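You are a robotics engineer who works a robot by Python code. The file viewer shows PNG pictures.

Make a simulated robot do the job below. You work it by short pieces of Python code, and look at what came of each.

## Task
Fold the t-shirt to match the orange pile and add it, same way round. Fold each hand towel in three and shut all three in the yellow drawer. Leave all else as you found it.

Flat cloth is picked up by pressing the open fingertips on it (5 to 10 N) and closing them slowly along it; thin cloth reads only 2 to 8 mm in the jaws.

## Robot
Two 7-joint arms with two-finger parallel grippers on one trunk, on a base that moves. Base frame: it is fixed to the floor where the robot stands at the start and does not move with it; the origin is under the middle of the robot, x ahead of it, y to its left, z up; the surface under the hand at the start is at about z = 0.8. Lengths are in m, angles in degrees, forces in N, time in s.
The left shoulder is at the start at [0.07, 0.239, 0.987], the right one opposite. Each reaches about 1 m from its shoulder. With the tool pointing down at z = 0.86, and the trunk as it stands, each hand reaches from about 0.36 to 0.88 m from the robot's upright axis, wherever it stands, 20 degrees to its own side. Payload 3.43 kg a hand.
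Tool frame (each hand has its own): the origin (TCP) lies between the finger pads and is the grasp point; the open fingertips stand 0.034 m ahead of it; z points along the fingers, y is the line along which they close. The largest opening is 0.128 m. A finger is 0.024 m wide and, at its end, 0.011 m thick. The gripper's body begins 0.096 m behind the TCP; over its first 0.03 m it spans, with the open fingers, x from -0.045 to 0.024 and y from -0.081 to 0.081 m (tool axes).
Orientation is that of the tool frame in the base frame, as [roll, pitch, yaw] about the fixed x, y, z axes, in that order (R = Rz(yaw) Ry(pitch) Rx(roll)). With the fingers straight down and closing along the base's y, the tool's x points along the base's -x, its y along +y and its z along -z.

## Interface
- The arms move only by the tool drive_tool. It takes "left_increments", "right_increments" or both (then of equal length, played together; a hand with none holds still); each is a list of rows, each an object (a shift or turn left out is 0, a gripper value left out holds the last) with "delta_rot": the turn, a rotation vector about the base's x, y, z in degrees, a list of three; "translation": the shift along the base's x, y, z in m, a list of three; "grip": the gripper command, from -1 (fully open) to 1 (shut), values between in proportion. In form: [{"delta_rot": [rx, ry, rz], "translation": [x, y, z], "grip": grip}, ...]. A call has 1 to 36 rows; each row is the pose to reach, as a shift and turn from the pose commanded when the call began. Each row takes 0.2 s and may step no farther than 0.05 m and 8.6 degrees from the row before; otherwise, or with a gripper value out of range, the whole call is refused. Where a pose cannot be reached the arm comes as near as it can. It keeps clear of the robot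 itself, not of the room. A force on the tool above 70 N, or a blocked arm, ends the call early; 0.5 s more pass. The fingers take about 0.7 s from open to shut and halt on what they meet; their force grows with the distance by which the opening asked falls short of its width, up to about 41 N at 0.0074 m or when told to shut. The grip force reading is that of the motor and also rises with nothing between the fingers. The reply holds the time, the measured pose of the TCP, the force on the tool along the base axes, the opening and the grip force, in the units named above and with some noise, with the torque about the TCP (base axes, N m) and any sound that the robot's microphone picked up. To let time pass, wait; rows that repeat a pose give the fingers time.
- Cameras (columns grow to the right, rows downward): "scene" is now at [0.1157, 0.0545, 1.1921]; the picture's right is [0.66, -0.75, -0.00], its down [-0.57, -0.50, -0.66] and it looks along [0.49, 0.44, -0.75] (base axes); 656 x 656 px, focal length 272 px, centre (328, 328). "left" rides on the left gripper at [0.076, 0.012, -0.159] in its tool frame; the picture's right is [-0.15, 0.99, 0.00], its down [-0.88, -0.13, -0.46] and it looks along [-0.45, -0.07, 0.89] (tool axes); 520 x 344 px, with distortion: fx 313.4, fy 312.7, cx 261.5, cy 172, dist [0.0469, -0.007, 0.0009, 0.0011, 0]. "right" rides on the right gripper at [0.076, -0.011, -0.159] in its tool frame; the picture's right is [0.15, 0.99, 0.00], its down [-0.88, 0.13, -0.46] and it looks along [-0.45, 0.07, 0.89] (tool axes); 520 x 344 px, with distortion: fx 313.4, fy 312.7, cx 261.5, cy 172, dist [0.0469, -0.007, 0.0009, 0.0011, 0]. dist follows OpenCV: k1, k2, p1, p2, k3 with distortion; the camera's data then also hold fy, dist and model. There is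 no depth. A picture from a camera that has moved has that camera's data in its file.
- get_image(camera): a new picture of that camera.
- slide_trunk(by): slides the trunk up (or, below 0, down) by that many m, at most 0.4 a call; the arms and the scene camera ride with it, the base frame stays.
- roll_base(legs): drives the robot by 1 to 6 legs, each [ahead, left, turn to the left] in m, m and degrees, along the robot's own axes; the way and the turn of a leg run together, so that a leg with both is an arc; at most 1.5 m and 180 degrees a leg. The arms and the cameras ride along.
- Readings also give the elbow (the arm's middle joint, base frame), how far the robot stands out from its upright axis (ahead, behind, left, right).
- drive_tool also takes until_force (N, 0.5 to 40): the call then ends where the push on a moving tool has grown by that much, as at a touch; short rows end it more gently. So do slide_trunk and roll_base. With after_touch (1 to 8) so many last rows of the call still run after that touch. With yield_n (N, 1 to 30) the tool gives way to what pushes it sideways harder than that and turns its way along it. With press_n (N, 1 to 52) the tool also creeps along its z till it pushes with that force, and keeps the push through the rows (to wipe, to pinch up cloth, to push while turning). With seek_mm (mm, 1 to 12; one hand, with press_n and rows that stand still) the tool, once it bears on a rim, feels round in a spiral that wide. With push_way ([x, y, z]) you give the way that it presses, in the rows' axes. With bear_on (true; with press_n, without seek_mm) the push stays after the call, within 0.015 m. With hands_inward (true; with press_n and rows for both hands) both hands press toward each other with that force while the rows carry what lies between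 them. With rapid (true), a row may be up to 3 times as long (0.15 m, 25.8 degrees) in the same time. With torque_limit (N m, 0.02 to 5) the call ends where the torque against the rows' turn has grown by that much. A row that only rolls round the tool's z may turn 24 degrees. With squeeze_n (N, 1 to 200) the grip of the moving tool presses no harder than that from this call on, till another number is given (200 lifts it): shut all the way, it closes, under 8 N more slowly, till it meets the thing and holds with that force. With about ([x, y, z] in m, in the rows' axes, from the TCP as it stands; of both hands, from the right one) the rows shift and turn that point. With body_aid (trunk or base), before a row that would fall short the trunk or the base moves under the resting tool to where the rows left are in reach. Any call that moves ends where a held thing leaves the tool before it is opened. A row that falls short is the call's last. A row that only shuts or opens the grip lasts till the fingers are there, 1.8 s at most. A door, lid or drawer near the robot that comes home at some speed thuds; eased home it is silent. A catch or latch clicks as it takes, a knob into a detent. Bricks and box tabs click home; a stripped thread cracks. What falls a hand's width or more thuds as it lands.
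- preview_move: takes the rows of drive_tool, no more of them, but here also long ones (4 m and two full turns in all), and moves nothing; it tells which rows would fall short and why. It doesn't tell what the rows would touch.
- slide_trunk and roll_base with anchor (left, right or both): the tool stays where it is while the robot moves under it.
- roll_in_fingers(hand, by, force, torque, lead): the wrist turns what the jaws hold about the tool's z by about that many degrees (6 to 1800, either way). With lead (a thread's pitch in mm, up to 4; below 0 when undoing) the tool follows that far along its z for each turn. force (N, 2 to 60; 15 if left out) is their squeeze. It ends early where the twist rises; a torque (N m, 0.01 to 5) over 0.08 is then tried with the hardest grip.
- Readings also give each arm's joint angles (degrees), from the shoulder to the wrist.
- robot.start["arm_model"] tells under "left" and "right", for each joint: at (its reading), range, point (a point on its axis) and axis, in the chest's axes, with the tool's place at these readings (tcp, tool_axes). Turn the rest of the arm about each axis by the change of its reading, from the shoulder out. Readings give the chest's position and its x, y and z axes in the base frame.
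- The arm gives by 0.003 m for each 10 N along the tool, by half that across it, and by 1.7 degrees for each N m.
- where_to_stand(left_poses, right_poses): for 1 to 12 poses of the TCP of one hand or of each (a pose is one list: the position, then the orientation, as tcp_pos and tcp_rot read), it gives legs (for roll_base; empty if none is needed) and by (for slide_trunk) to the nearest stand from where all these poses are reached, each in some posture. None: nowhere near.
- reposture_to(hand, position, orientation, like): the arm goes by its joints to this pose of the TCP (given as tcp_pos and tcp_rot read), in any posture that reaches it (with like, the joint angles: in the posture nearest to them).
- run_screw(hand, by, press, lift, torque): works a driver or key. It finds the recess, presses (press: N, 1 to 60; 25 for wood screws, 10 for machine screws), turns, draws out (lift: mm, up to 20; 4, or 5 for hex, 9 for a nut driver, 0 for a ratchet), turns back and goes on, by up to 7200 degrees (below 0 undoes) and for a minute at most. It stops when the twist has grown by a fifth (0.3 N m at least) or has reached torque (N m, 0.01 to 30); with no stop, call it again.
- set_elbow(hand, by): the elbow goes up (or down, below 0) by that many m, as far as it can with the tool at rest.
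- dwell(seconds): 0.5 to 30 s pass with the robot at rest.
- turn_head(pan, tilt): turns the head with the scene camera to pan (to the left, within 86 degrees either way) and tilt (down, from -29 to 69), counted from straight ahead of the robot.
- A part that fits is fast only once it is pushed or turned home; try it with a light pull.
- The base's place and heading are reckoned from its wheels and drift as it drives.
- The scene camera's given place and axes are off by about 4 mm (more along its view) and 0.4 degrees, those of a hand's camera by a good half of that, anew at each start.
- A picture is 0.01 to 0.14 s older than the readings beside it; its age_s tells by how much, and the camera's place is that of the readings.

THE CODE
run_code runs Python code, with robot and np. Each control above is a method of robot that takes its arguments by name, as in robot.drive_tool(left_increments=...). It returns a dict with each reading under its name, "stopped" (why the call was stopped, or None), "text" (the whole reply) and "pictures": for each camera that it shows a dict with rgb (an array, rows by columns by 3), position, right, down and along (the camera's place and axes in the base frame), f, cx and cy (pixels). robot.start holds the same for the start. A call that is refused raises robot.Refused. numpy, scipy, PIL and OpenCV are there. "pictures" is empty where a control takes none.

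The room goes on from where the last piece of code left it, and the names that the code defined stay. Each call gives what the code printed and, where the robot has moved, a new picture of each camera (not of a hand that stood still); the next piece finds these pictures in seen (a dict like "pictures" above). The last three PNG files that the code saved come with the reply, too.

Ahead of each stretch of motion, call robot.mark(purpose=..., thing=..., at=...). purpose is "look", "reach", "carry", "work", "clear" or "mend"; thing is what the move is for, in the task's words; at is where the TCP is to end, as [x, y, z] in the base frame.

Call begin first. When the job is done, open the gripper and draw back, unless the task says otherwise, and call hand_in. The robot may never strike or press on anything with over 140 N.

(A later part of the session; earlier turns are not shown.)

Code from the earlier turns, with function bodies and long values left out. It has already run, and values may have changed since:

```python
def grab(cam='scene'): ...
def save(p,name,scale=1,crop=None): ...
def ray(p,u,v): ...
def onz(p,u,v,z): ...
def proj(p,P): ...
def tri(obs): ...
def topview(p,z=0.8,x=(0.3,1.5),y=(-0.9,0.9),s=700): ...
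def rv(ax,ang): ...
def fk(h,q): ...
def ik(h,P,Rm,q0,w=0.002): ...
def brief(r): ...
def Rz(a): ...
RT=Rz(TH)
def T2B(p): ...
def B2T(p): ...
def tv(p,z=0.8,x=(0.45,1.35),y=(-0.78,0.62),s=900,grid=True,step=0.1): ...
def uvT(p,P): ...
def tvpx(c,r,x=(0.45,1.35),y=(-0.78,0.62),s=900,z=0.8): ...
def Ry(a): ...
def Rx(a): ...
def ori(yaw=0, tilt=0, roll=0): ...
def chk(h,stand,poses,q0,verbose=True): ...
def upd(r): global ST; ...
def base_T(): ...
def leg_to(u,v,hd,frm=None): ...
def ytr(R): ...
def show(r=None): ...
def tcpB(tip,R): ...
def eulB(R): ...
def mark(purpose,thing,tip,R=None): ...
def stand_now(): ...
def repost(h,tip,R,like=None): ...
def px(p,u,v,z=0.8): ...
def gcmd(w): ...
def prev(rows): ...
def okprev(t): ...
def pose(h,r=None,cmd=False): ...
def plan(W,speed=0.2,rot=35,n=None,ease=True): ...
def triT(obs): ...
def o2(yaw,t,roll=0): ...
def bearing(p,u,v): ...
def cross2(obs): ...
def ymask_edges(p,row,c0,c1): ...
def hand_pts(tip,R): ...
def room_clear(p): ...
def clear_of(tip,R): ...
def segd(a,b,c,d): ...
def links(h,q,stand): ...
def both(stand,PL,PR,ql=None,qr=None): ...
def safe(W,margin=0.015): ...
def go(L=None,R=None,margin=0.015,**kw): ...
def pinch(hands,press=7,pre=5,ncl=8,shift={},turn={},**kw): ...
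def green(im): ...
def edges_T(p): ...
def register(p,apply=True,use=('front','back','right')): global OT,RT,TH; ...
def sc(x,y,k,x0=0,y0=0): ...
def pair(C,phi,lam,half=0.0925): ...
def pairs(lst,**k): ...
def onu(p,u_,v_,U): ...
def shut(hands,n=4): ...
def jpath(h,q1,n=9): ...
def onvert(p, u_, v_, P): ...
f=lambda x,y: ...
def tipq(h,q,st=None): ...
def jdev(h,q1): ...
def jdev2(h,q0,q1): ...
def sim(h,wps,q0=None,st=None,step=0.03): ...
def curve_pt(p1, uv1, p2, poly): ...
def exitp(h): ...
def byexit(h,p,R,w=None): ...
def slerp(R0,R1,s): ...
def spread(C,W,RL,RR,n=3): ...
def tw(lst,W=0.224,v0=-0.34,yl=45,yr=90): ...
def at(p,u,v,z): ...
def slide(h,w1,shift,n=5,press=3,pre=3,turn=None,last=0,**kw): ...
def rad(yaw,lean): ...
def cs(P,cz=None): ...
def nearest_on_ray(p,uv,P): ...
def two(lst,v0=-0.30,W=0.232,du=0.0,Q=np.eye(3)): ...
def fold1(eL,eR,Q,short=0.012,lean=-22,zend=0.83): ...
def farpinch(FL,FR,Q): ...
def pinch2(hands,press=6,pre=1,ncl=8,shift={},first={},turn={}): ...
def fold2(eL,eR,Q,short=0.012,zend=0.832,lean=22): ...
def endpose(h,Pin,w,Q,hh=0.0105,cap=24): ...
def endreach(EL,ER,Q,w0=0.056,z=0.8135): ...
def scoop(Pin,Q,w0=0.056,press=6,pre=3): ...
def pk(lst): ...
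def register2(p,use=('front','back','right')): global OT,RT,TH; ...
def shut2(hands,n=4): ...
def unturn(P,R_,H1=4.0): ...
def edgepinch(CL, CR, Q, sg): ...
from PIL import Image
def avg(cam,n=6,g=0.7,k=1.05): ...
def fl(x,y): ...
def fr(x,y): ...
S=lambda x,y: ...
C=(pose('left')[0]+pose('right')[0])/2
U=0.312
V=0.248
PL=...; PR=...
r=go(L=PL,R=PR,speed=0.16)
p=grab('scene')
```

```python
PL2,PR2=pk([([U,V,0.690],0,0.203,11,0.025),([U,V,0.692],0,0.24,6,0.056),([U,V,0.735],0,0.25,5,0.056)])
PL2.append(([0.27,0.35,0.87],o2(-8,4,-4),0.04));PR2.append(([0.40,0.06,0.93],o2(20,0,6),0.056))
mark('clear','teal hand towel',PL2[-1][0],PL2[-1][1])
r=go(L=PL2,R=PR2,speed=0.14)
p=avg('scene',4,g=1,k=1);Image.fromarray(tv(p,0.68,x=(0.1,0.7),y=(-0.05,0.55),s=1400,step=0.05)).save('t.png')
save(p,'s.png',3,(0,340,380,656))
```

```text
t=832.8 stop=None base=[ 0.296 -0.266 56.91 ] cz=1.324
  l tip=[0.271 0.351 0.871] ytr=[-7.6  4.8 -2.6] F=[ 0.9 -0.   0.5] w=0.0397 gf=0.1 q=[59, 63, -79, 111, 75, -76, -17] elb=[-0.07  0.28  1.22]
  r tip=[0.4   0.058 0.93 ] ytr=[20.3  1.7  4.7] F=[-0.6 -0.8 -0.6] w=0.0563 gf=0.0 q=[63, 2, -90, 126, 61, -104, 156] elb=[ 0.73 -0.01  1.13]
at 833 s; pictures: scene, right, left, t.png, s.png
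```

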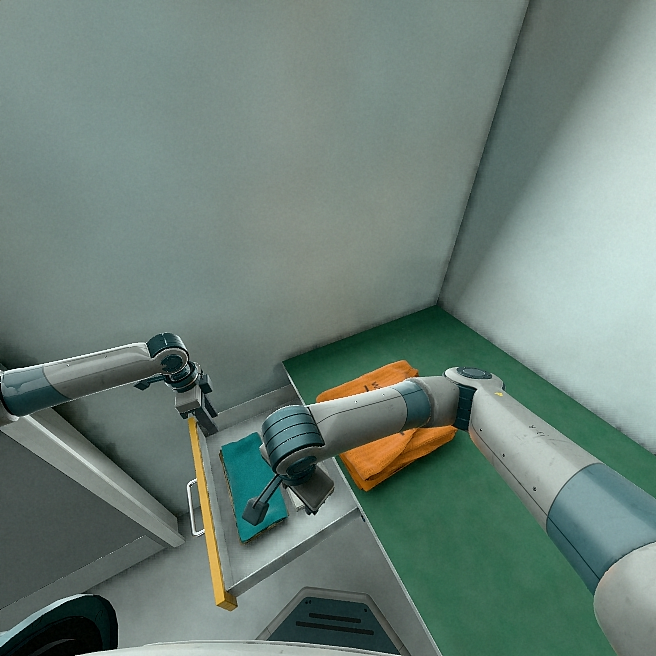

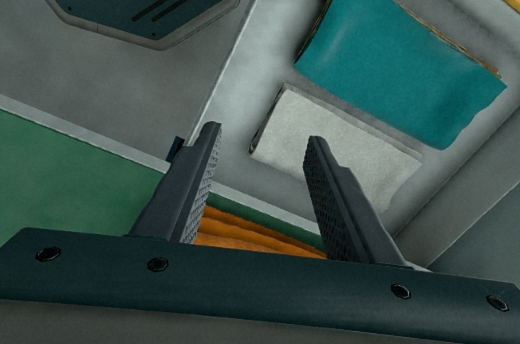

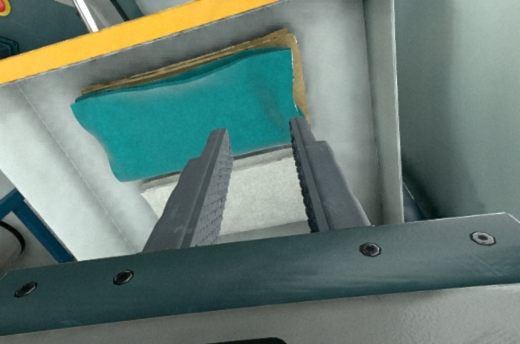

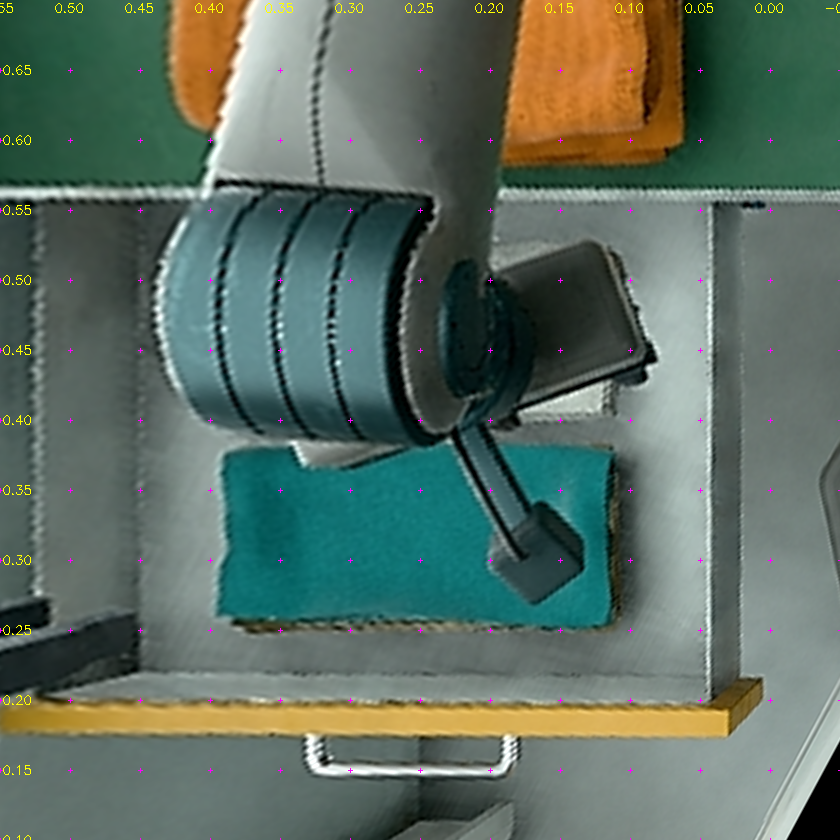

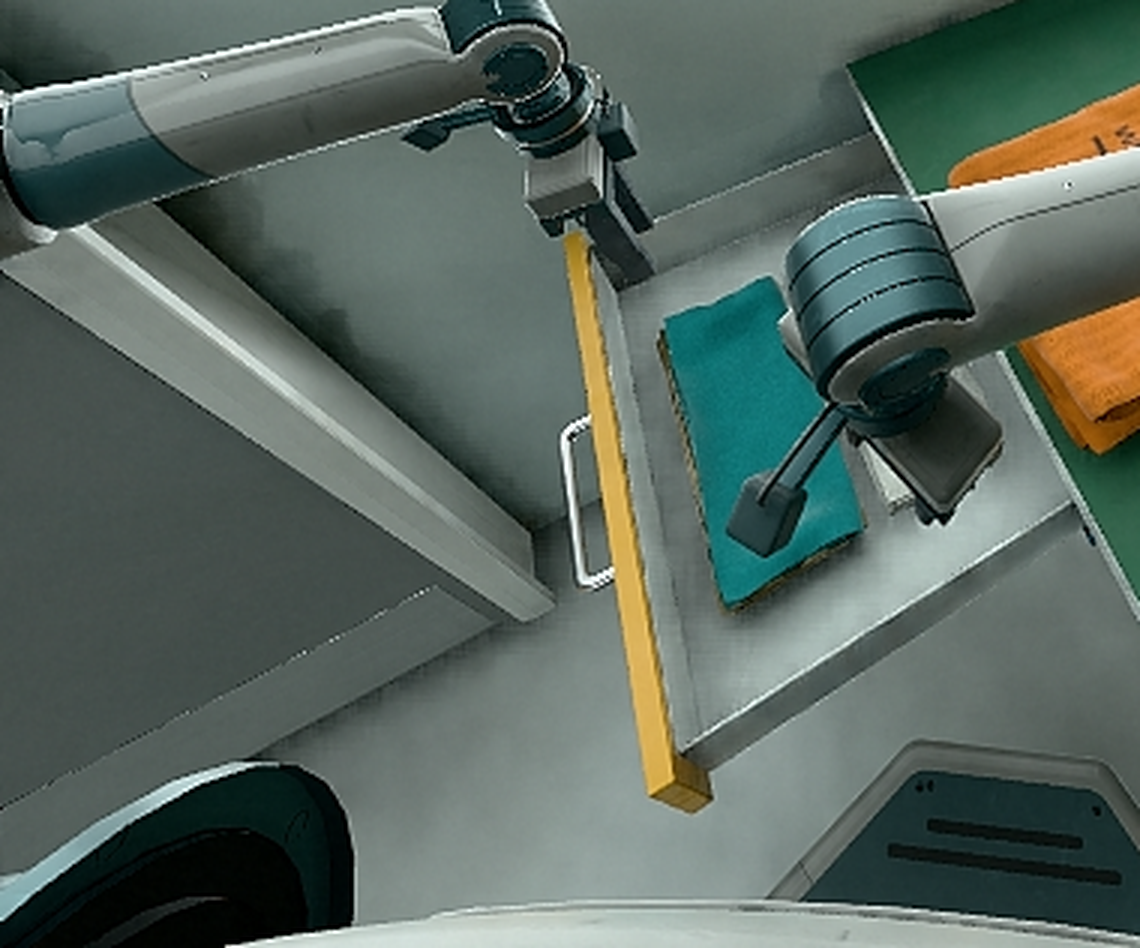

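```python
pl=avg('left',4,g=0.8,k=1.0);save(pl,'l.png',4,(50,10,340,230))
pr=avg('right',4,g=0.7,k=1.05);save(pr,'r.png',4,(230,0,520,220))
S=lambda x,y: sc(x,y,3,0,340)
for xy in [(555,605),(525,622),(495,622),(535,530),(245,755)]: print(xy,px(p,*S(*xy),0.0))
print('handle',px(p,*S(565,432),0.684),px(p,*S(580,585),0.684))
print('front top',px(p,*S(565,238),0.765),px(p,*S(650,795),0.765),px(p,*S(672,785),0.765))
```

```text
(555, 605) [-0.0588  0.4459  0.    ]
(525, 622) [-0.1008  0.4452  0.    ]
(495, 622) [-0.1404  0.4665  0.    ]
(535, 530) [-0.0755  0.565   0.    ]
(245, 755) [-0.4503  0.47    0.    ]
handle [0.1527 0.3239 0.684 ] [0.1484 0.1886 0.684 ]
front top [0.1967 0.4816 0.765 ] [0.1937 0.0134 0.765 ] [0.2076 0.0113 0.765 ]
at 833 s; pictures: l.png, r.png
```

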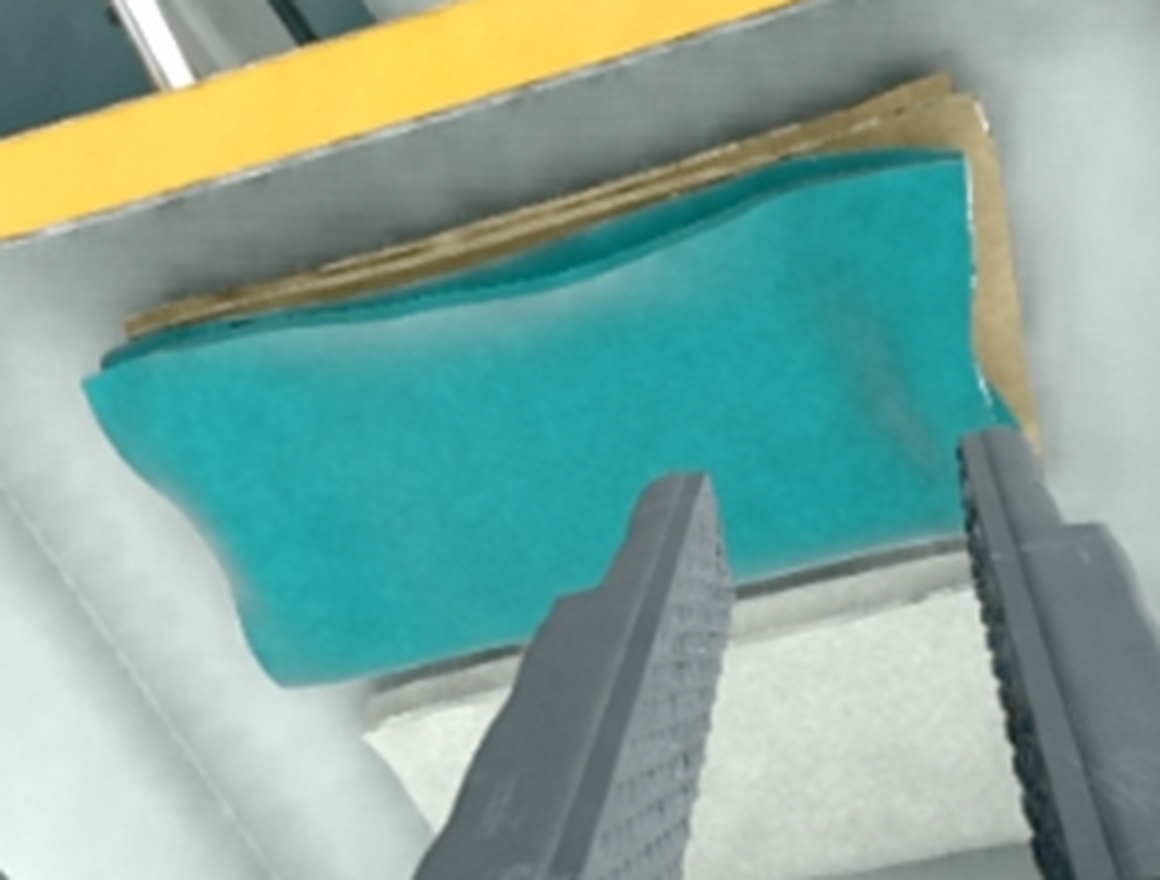

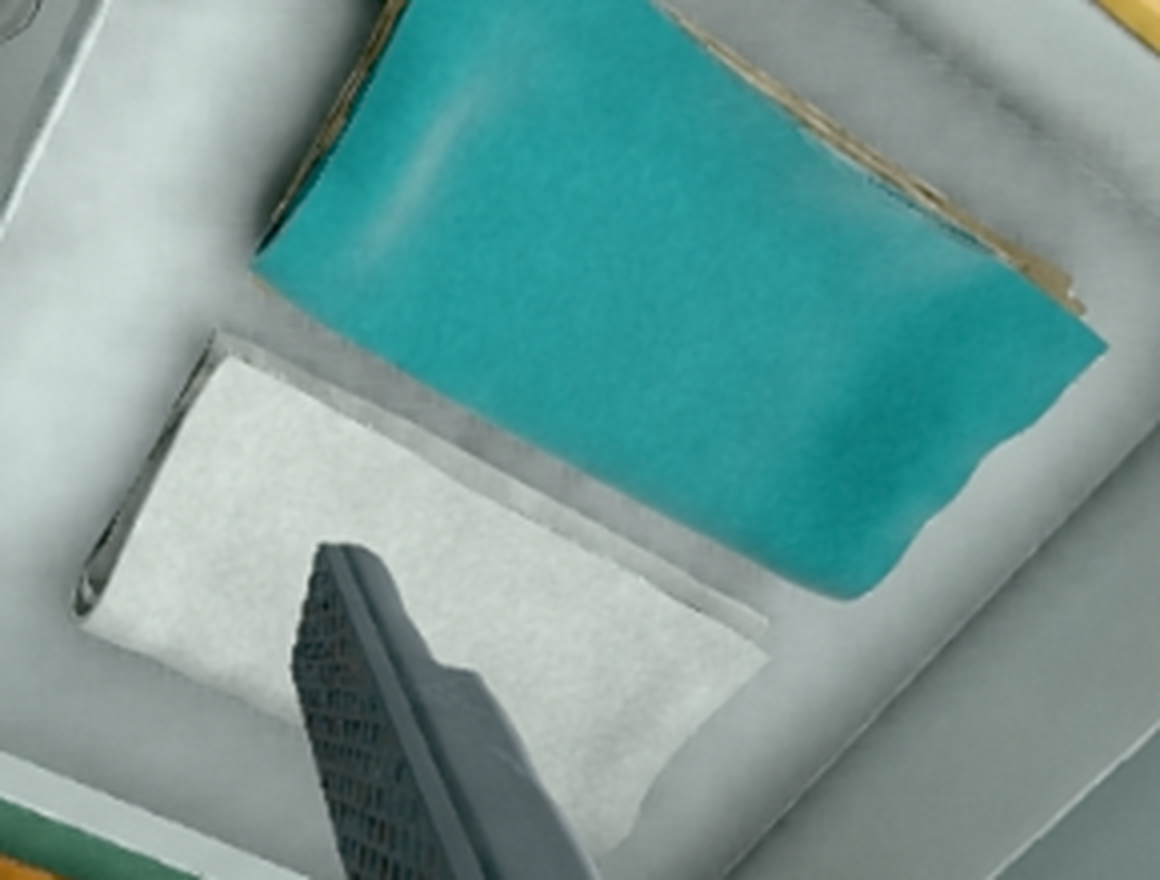

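```python
print('teal corner',triT([(pl,*sc(965,155,4,50,10)),(pr,*sc(1108,347,4,230,0))]))
print('teal corner2',triT([(pl,*sc(285,685,4,50,10)),(pr,*sc(253,265,4,230,0))]))
Rp=o2(0,50)
WL=[([0.17,0.31,0.865],o2(-5,22),0.02),([0.13,0.26,0.79],o2(0,44),0.0),([0.165,0.25,0.726],Rp,0.0)]
WP=[([0.35,0.25,0.726],Rp,None),([0.536,0.25,0.726],Rp,None),([0.42,0.25,0.80],o2(0,45),None),([0.36,0.22,0.95],o2(10,20),None)]
WR=[([0.47,0.03,0.97],o2(28,0,4),None),([0.60,-0.02,1.0],ori(40,0),None),([0.72,-0.06,1.0],ori(50,0),None)]
cs(WL+WP);sim('right',WR)
```

```text
teal corner (array([0.2534, 0.3838, 0.7017]), [array([0.9, 1.4]), array([ 0.4, -1.3])])
teal corner2 (array([0.367 , 0.1093, 0.6874]), [array([1.1, 1.2]), array([ 0.2, -1.8])])
   l [0.17 0.31 0.86] [ 47  86 -82 120  78 -41 -29] err 0.000 elb [-0.2   0.19  1.29] max v 0.26
   l [0.13 0.26 0.79] [ -17   85  -42  106  162  -17 -121] err 0.000 elb [-0.22  0.16  1.26] max v 0.18
   l [0.16 0.25 0.73] [ -13   72  -43   96  158  -22 -124] err 0.000 elb [-0.21  0.13  1.17] max v 0.15
   l [0.35 0.25 0.73] [ 34  62 -91 102 145   0 -99] err 0.000 elb [-0.1   0.23  1.13] max v 0.23
   l [0.54 0.25 0.73] [  56   40 -112   94  160   12  -96] err 0.000 elb [0.08 0.29 1.12] max v 0.29
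   l [0.42 0.25 0.8 ] [  74   53 -130  114  162   16  -95] err 0.000 elb [-0.    0.32  1.23] max v 0.32
   l [0.36 0.22 0.95] [  92   64 -145  137  162   31  -89] err 0.035 elb [-0.07  0.3   1.31] max v 0.34
   clear [0.12 0.17 0.18 0.18 0.08 0.18 0.21]
   r [0.47 0.03 0.97] [  67   12  -86  134   69 -104  147] err 0.000 elb [ 0.8  -0.04  1.16] max v -0.02
   r [ 0.6  -0.02  1.  ] [  72   33  -81  140   79 -101  121] err 0.000 elb [ 0.9  -0.16  1.21] max v -0.06
   r [ 0.72 -0.06  1.  ] [ 72  55 -79 139  80 -95  89] err 0.000 elb [ 0.95 -0.3   1.25] max v -0.19
at 833 s; pictures: none, as the robot has not moved
```

```python
for lu,lv in ((25,0),(25,12),(28,20)):
    Rp=o2(5,lu,lv);print(lu,lv)
    WL=[([0.18,0.31,0.86],o2(-2,12,lv*0.4),0.02),([0.145,0.265,0.79],o2(3,lu-3,lv*0.9),0.0),([0.168,0.25,0.726],Rp,0.0)]
    WP=[([0.35,0.25,0.726],Rp,None),([0.534,0.25,0.726],Rp,None),([0.46,0.25,0.79],Rp,None),([0.40,0.25,0.95],o2(15,10,lv*0.5),None)]
    cs(WL+WP)
```

```text
25 0
   l [0.18 0.31 0.86] [ 50  80 -81 121  70 -56 -15] err 0.000 elb [-0.17  0.22  1.26] max v 0.27
   l [0.14 0.26 0.79] [ 38  84 -88 118  65 -30 -15] err 0.000 elb [-0.2   0.19  1.27] max v 0.21
   l [0.17 0.25 0.73] [ 32  77 -88 111  56 -22  -7] err 0.000 elb [-0.17  0.2   1.22] max v 0.20
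   l [0.35 0.25 0.73] [ 37  57 -82 110  47 -42   9] err 0.000 elb [-0.07  0.24  1.12] max v 0.24
   l [0.53 0.25 0.73] [ 45  35 -81  96  48 -52  13] err 0.000 elb [0.1  0.26 1.07] max v 0.26
   l [0.46 0.25 0.79] [ 46  47 -80 112  50 -56  15] err 0.000 elb [0.02 0.27 1.11] max v 0.27
   l [0.4  0.25 0.95] [ 63  50 -75 126  70 -85  31] err 0.000 elb [0.02 0.31 1.2 ] max v 0.31
   clear [0.12 0.17 0.18 0.18 0.06 0.15 0.18]
25 12
   l [0.18 0.31 0.86] [ 48  81 -81 125  62 -55  -9] err 0.000 elb [-0.18  0.21  1.26] max v 0.27
   l [0.14 0.26 0.79] [ 32  85 -88 124  29 -29  13] err 0.000 elb [-0.2   0.18  1.27] max v 0.20
   l [0.17 0.25 0.73] [ 23  77 -85 117  12 -26  28] err 0.000 elb [-0.18  0.19  1.21] max v 0.19
   l [0.35 0.25 0.73] [ 34  56 -84 116  22 -47  24] err 0.000 elb [-0.07  0.23  1.11] max v 0.23
   l [0.53 0.25 0.73] [ 43  34 -84 102  28 -58  23] err 0.000 elb [0.1  0.25 1.05] max v 0.25
   l [0.46 0.25 0.79] [ 44  45 -82 117  30 -62  24] err 0.000 elb [0.02 0.27 1.1 ] max v 0.27
   l [0.4  0.25 0.95] [ 61  49 -75 130  62 -89  35] err 0.000 elb [0.03 0.31 1.19] max v 0.31
   clear [0.14 0.2  0.21 0.21 0.05 0.14 0.2 ]
28 20
   l [0.18 0.31 0.86] [ 47  81 -82 127  55 -55  -5] err 0.000 elb [-0.18  0.21  1.26] max v 0.27
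   l [0.14 0.26 0.79] [ 27  85 -87 125   3 -29  33] err 0.000 elb [-0.21  0.18  1.26] max v 0.20
   l [0.17 0.25 0.73] [ 18  76 -84 118 -15 -28  47] err 0.000 elb [-0.19  0.18  1.2 ] max v 0.18
   l [0.35 0.25 0.73] [ 32  56 -87 118   5 -48  33] err 0.000 elb [-0.07  0.22  1.1 ] max v 0.22
   l [0.53 0.25 0.73] [ 41  34 -87 104  14 -58  29] err 0.000 elb [0.09 0.24 1.05] max v 0.24
   l [0.46 0.25 0.79] [ 43  45 -86 120  16 -62  30] err 0.000 elb [0.02 0.26 1.09] max v 0.26
   l [0.4  0.25 0.95] [ 61  48 -77 132  58 -91  37] err 0.000 elb [0.03 0.31 1.18] max v 0.31
   clear [0.15 0.22 0.23 0.22 0.04 0.14 0.21]
at 833 s; pictures: none, as the robot has not moved
```

```python
Rp=o2(3,25,8)
WL=[([0.18,0.31,0.86],o2(-2,12,3),0.02),([0.147,0.265,0.79],o2(2,22,7),0.0),([0.168,0.25,0.726],Rp,0.0)]
WR=[([0.48,0.03,0.97],o2(28,0,4),None),([0.61,-0.01,1.0],ori(40,0),None),([0.73,-0.05,1.0],ori(50,0),None)]
mark('reach','yellow drawer',WL[-1][0],Rp)
r=go(L=WL,R=WR,speed=0.18)
p=avg('scene',3,g=1,k=1);save(p,'s.png',3,(100,340,480,656))
```

```text
t=835.8 stop=None base=[ 0.296 -0.266 56.91 ] cz=1.324
  l tip=[0.169 0.25  0.726] ytr=[ 2.6 25.3  6.8] F=[-0.2 -0.4  0.5] w=0.0000 gf=30.2 q=[28, 77, -88, 116, 23, -24, 19] elb=[-0.18  0.2   1.21]
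  r tip=[ 0.731 -0.05   1.   ] ytr=[49.7 -0.  -0.1] F=[-0.5 -0.8 -0.5] w=0.0563 gf=0.0 q=[79, 55, -87, 136, 81, -90, 88] elb=[ 0.96 -0.3   1.27]
at 836 s; pictures: scene, right, left, s.png
```

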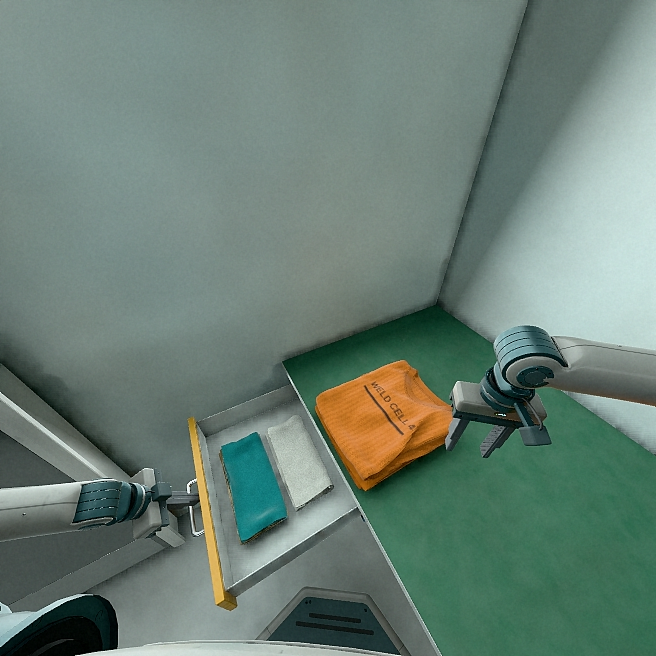

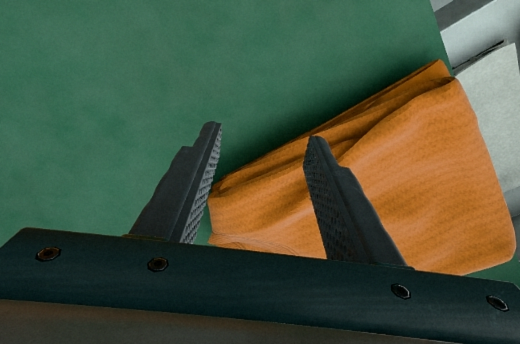

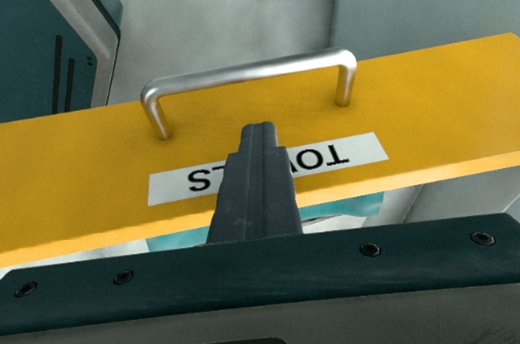

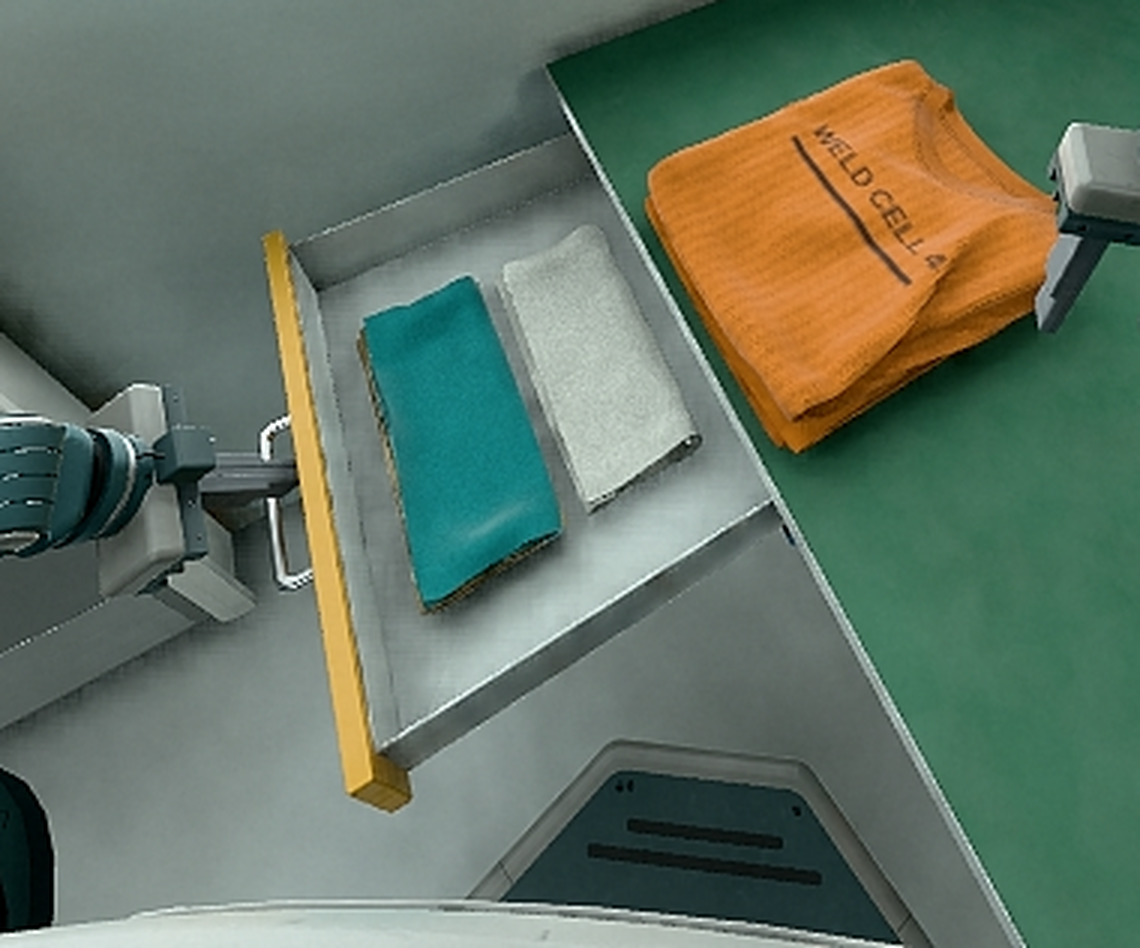

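```python
mark('work','yellow drawer',[0.532,0.25,0.726],Rp)
t0,R0=pose('left')
s=np.r_[0.004,0.009,0.015,0.023,0.034,0.048,np.arange(0.065,0.30,0.019),0.308,0.321,0.331,0.338,0.342,0.344]
print(np.round(np.diff(s),3))
rows=[{'translation':[float(a) for a in RT@np.array([x,0,0])]} for x in s]
print(prev({'left_increments':rows}))
r=upd(robot.drive_tool(left_increments=rows));show();print(r['stopped']);print(r['text'][-600:])
```

```text
[0.005 0.006 0.008 0.011 0.014 0.017 0.019 0.019 0.019 0.019 0.019 0.019 0.019 0.019 0.019 0.019 0.019 0.019 0.015 0.013 0.01  0.007 0.004 0.002]
every row is in reach
t=841.2 stop=None base=[ 0.296 -0.266 56.91 ] cz=1.324
  l tip=[0.504 0.248 0.726] ytr=[ 2.3 24.1  6.6] F=[-17.1  -4.9   4.7] w=0.0000 gf=30.3 q=[44, 37, -85, 104, 34, -56, 20] elb=[0.07 0.26 1.07]
  r tip=[ 0.73  -0.051  1.   ] ytr=[49.7  0.1 -0.2] F=[-0.1 -0.5 -0.5] w=0.0563 gf=0.1 q=[79, 55, -87, 137, 81, -91, 88] elb=[ 0.96 -0.3   1.27]
None
t_wrist_force: [0.0, -0.5, -0.5]
right_ft_torque: [0.08, 0.0, -0.01]
right_width: 0.0563
right_finger_force: 0.1
right_joint angles: [78.8, 55.3, -86.8, 136.6, 81.0, -90.7, 88.1]
right_elbow: [1.012, -0.055, 1.273]
left joints allow a turn about the tool's z of: [250.0, -220.0]
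trunk travel left (down, up): [-0.804, 0.136]
robot x, y, heading: [0.3639, -0.1856, 71.5]
stands out: [0.57, 0.3, 0.55, 0.64]
chest position: [0.3615, -0.1878, 1.3238]
chest axes: [[0.3194, 0.9476, -0.0017], [-0.9476, 0.3194, -0.0006], [0.0, 0.0018, 1.0]]
head pan, tilt: [4.9, 40.0]
stops so far: 1, the hardest at 98 N
at 841 s; pictures: scene, left
```

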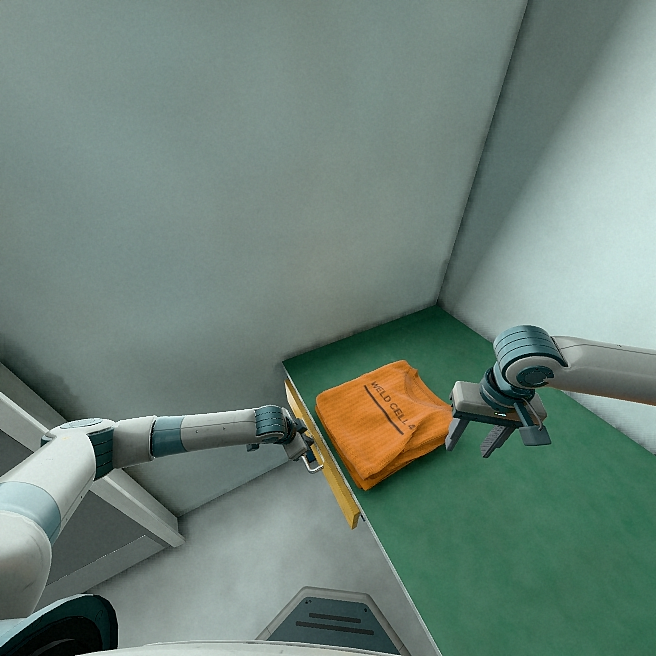

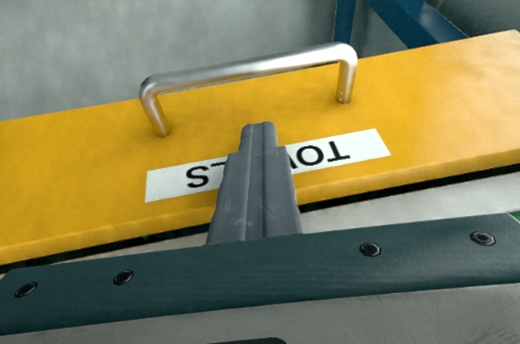

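```python
rows=[{'translation':[float(a) for a in RT@np.array([x,0,0])]} for x in np.arange(1,16)*0.003]
r=upd(robot.drive_tool(left_increments=rows,until_force=12));show();print(r['stopped']);print([l for l in r['text'].split('\n') if 'sound' in l.lower() or 'click' in l.lower() or 'thud' in l.lower()])
```

```text
t=843.9 stop=stopped in row 11 (left hand): the force on the tool changed by as much as was asked; the commanded pose now lies on the row's line, as far along as the tool got base=[ 0.296 -0.266 56.81 ] cz=1.324
  l tip=[0.525 0.247 0.726] ytr=[ 2.2 23.4  6.6] F=[-7.2 -1.6  1.1] w=0.0000 gf=30.5 q=[45, 35, -85, 102, 35, -57, 19] elb=[0.1  0.26 1.06]
  r tip=[ 0.732 -0.051  1.   ] ytr=[49.6  0.  -0.2] F=[-0.4 -0.3 -0.2] w=0.0563 gf=0.0 q=[79, 55, -87, 137, 81, -91, 88] elb=[ 0.96 -0.3   1.27]
stopped in row 11 (left hand): the force on the tool changed by as much as was asked; the commanded pose now lies on the row's line, as far along as the tool got
['heard: thud']
at 844 s; pictures: scene, left
```

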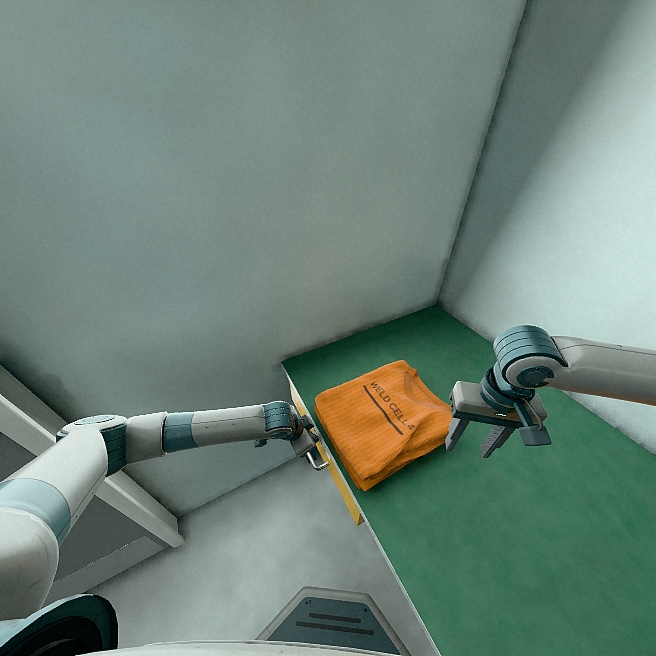

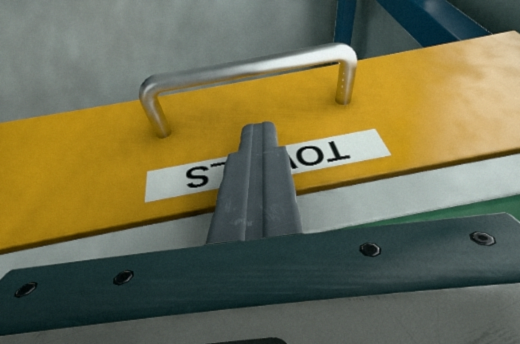

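```python
p=avg('scene',5,g=0.85,k=1);save(p,'s.png',7,(270,350,400,540))
pl=avg('left',3,g=1,k=1);save(pl,'l.png',2.2)
print('bar',px(pl,250,71,0.684),px(pl,180,82,0.684),px(pl,320,58,0.684))
print('posts',px(pl,165,134,0.684),px(pl,343,102,0.684))
print('table edge',px(pl,400,222,0.80),px(pl,500,199,0.80))
```

```text
bar [0.4964 0.2491 0.684 ] [0.4951 0.202  0.684 ] [0.4966 0.2974 0.684 ]
posts [0.5363 0.178  0.684 ] [0.5383 0.3179 0.684 ]
table edge [0.5246 0.3058 0.8   ] [0.5207 0.3554 0.8   ]
at 844 s; pictures: s.png, l.png
```

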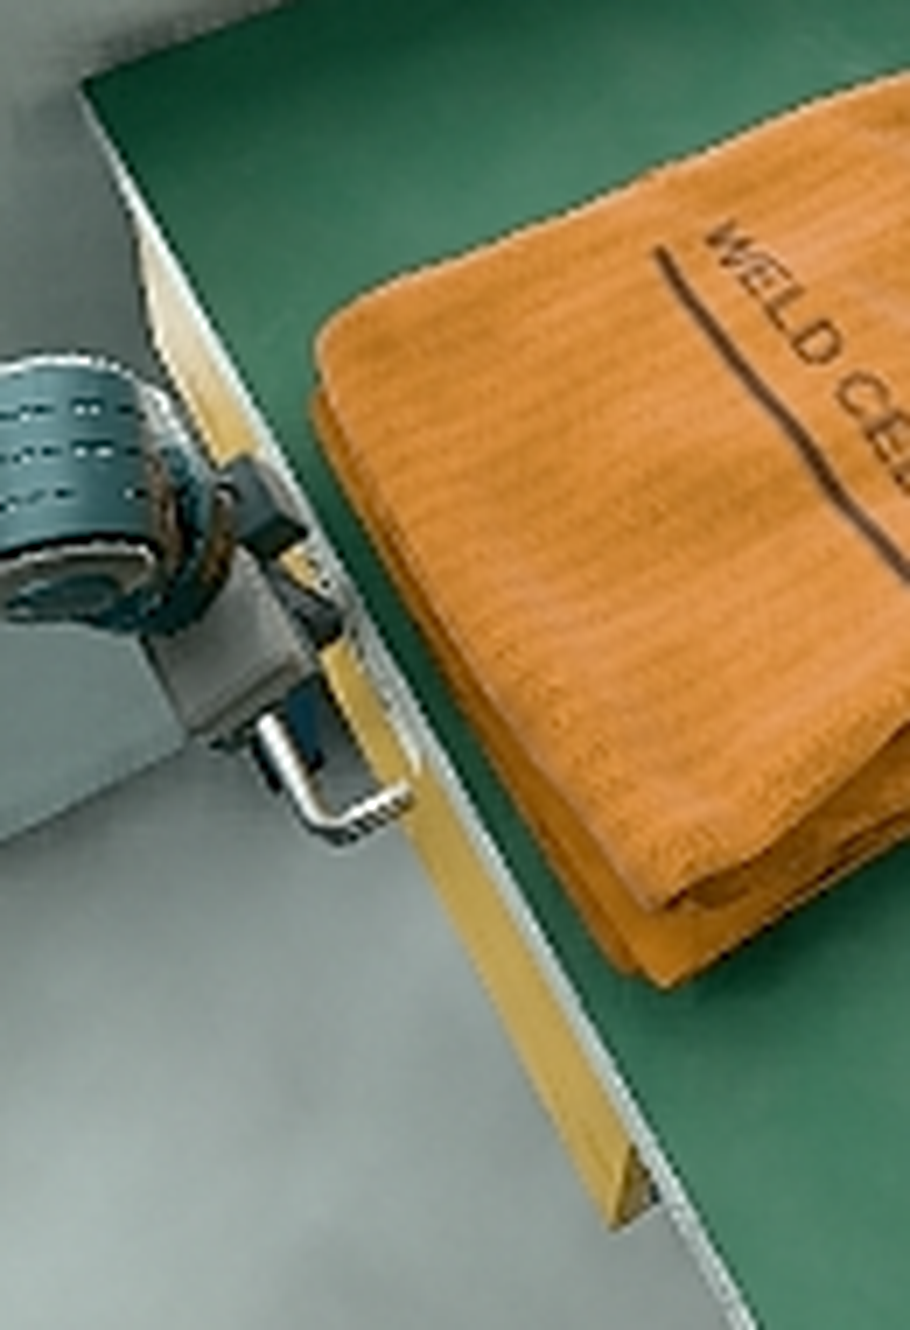

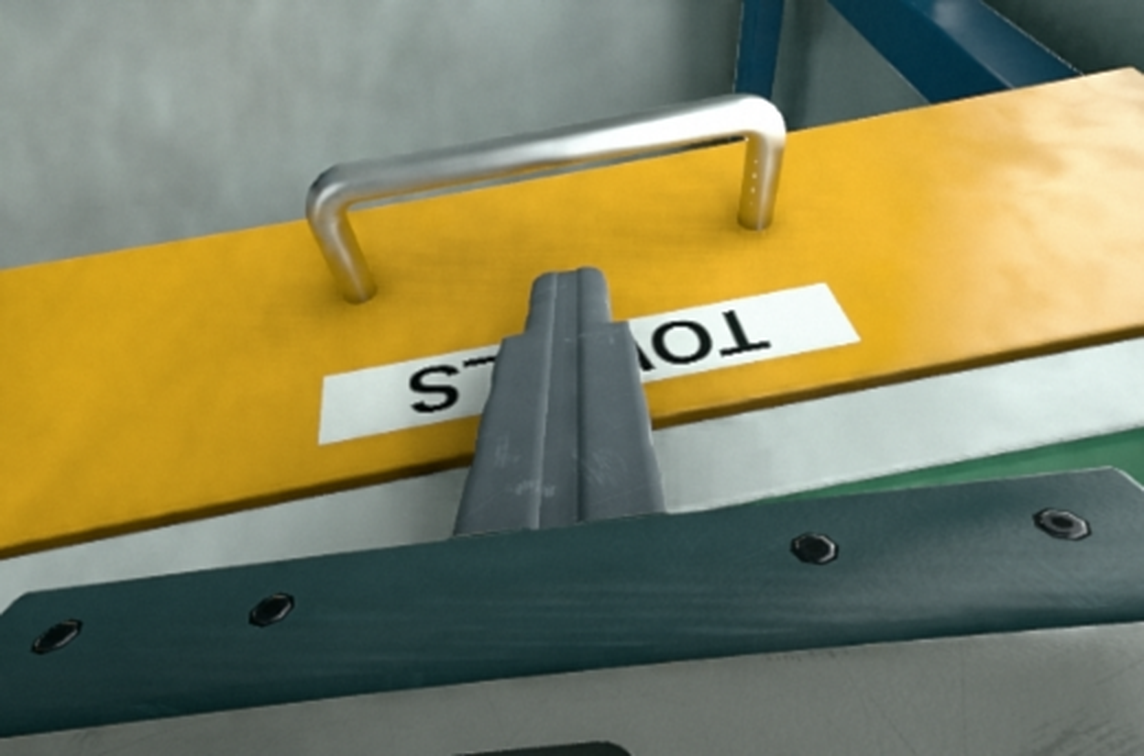

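```python
S=lambda x,y: sc(x,y,7,270,350)
print('handle now',px(p,*S(328,833),0.684),px(p,*S(272,730),0.684))
print('table edge',px(p,*S(665,1170),0.80),px(p,*S(90,85),0.80))
print('front lower corner',px(p,*S(615,1228),0.62),px(p,*S(615,1228),0.60))
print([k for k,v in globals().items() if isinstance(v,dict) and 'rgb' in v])
```

```text
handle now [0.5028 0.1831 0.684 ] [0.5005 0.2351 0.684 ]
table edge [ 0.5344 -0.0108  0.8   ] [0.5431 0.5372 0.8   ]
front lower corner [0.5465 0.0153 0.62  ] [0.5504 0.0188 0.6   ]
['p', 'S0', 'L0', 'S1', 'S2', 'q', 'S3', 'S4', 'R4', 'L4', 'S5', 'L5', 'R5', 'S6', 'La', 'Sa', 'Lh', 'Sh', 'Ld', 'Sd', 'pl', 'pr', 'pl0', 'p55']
at 844 s; pictures: none, as the robot has not moved
```

```python
WL=[([0.49,0.249,0.742],Rp,None),([0.44,0.25,0.81],o2(6,20,7),0.04),([0.38,0.25,0.96],o2(15,8,3),0.08)]
mark('clear','yellow drawer',WL[-1][0],WL[-1][1])
r=go(L=WL,speed=0.18)
p=avg('scene',5,g=0.9,k=1);save(p,'s.png',5,(260,330,480,550))
print('handle',px(p,*S(328,833),0.684))
Image.fromarray(tv(p,0.87,x=(0.5,1.0),y=(-0.1,0.42),s=1600,step=0.05)).save('t.png')
```

```text
t=846.9 stop=None base=[ 0.296 -0.266 56.91 ] cz=1.324
  l tip=[0.381 0.253 0.961] ytr=[15.2 10.2  1.3] F=[0.5 0.1 0.6] w=0.0800 gf=0.1 q=[63, 52, -74, 131, 67, -89, 34] elb=[0.01 0.31 1.2 ]
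  r tip=[ 0.731 -0.051  1.   ] ytr=[49.7 -0.  -0.2] F=[-0.6 -0.3  0. ] w=0.0563 gf=0.0 q=[79, 55, -87, 137, 81, -91, 88] elb=[ 0.96 -0.3   1.27]
handle [0.502  0.1838 0.684 ]
at 847 s; pictures: scene, left, s.png, t.png
```

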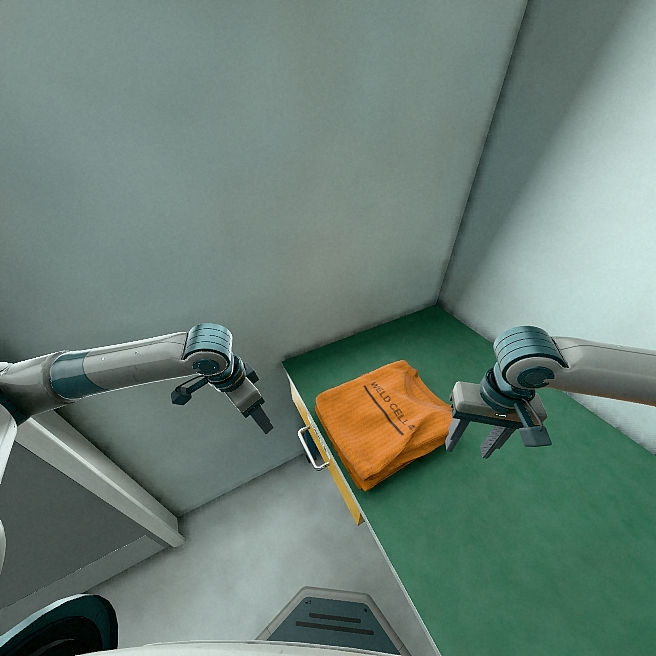

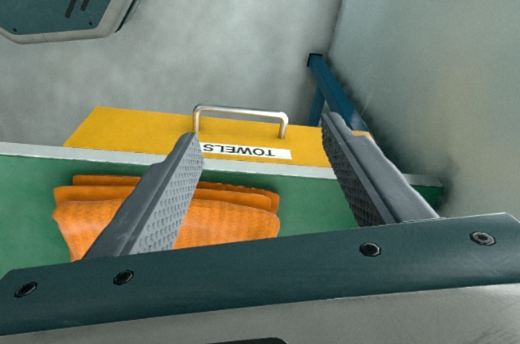

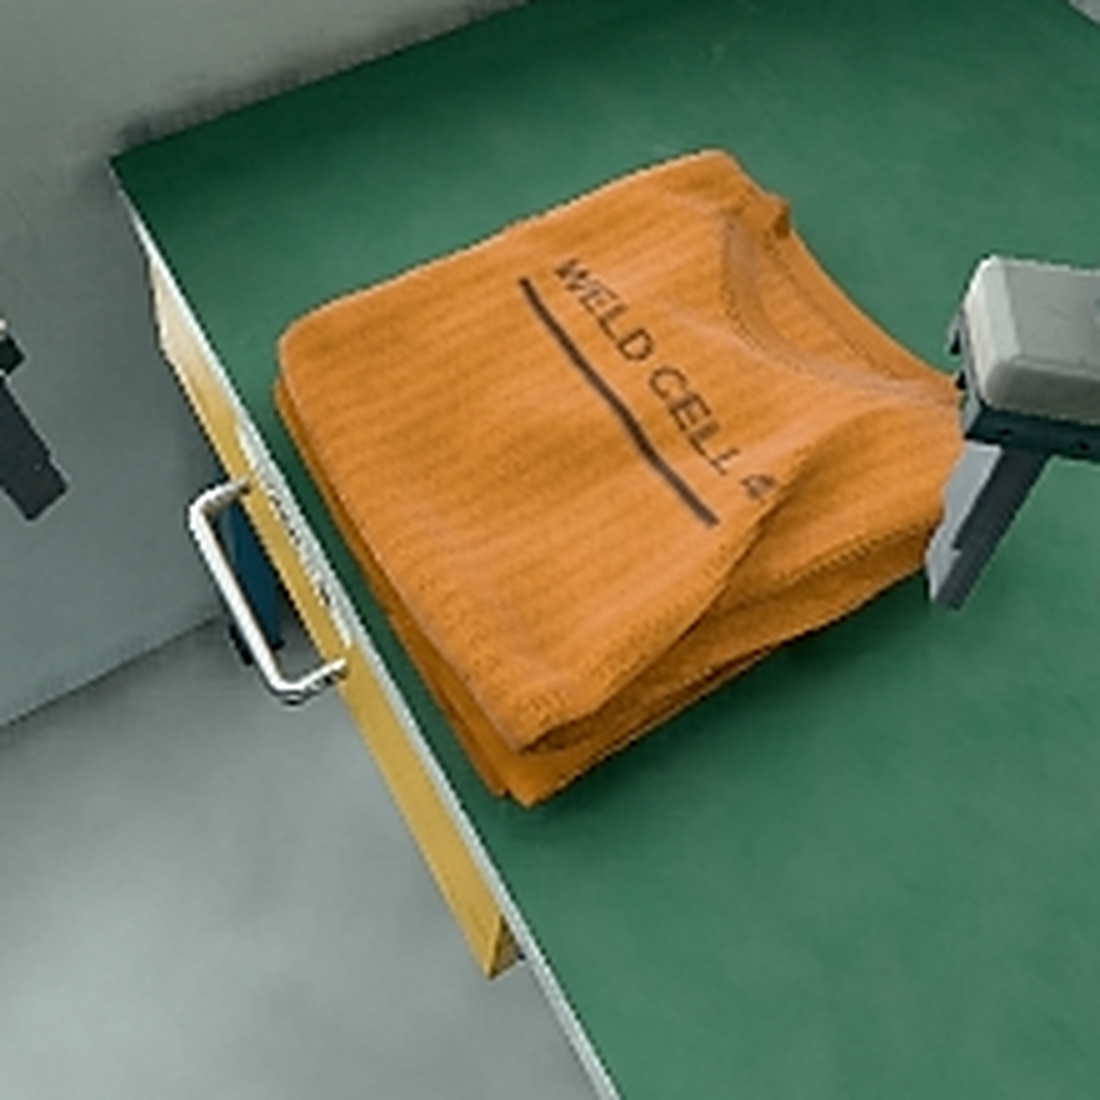

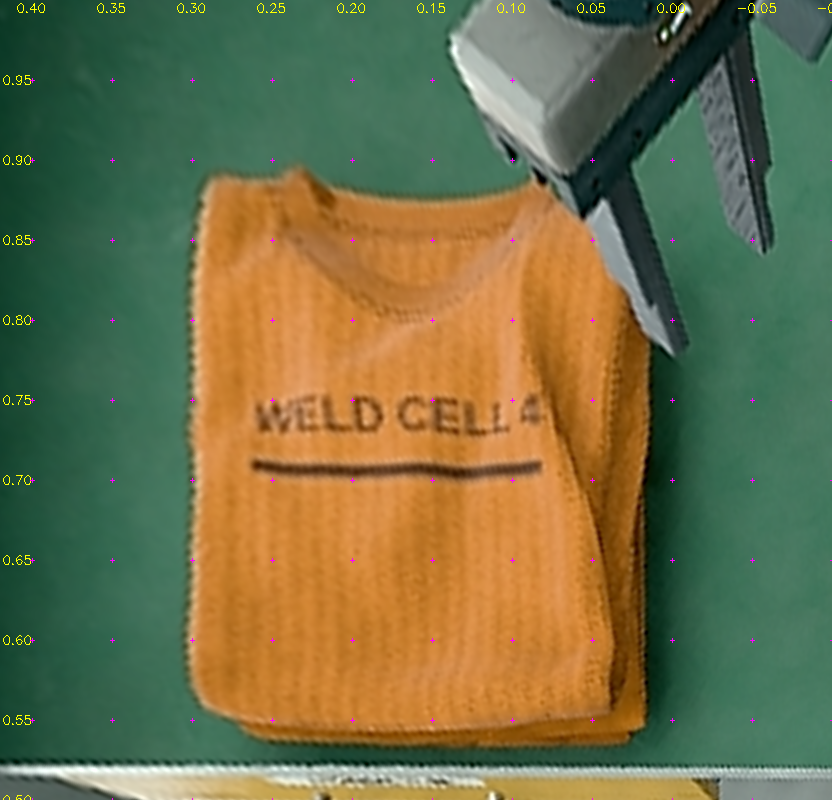

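Request:
hand_in()

```text
Handed in.
```

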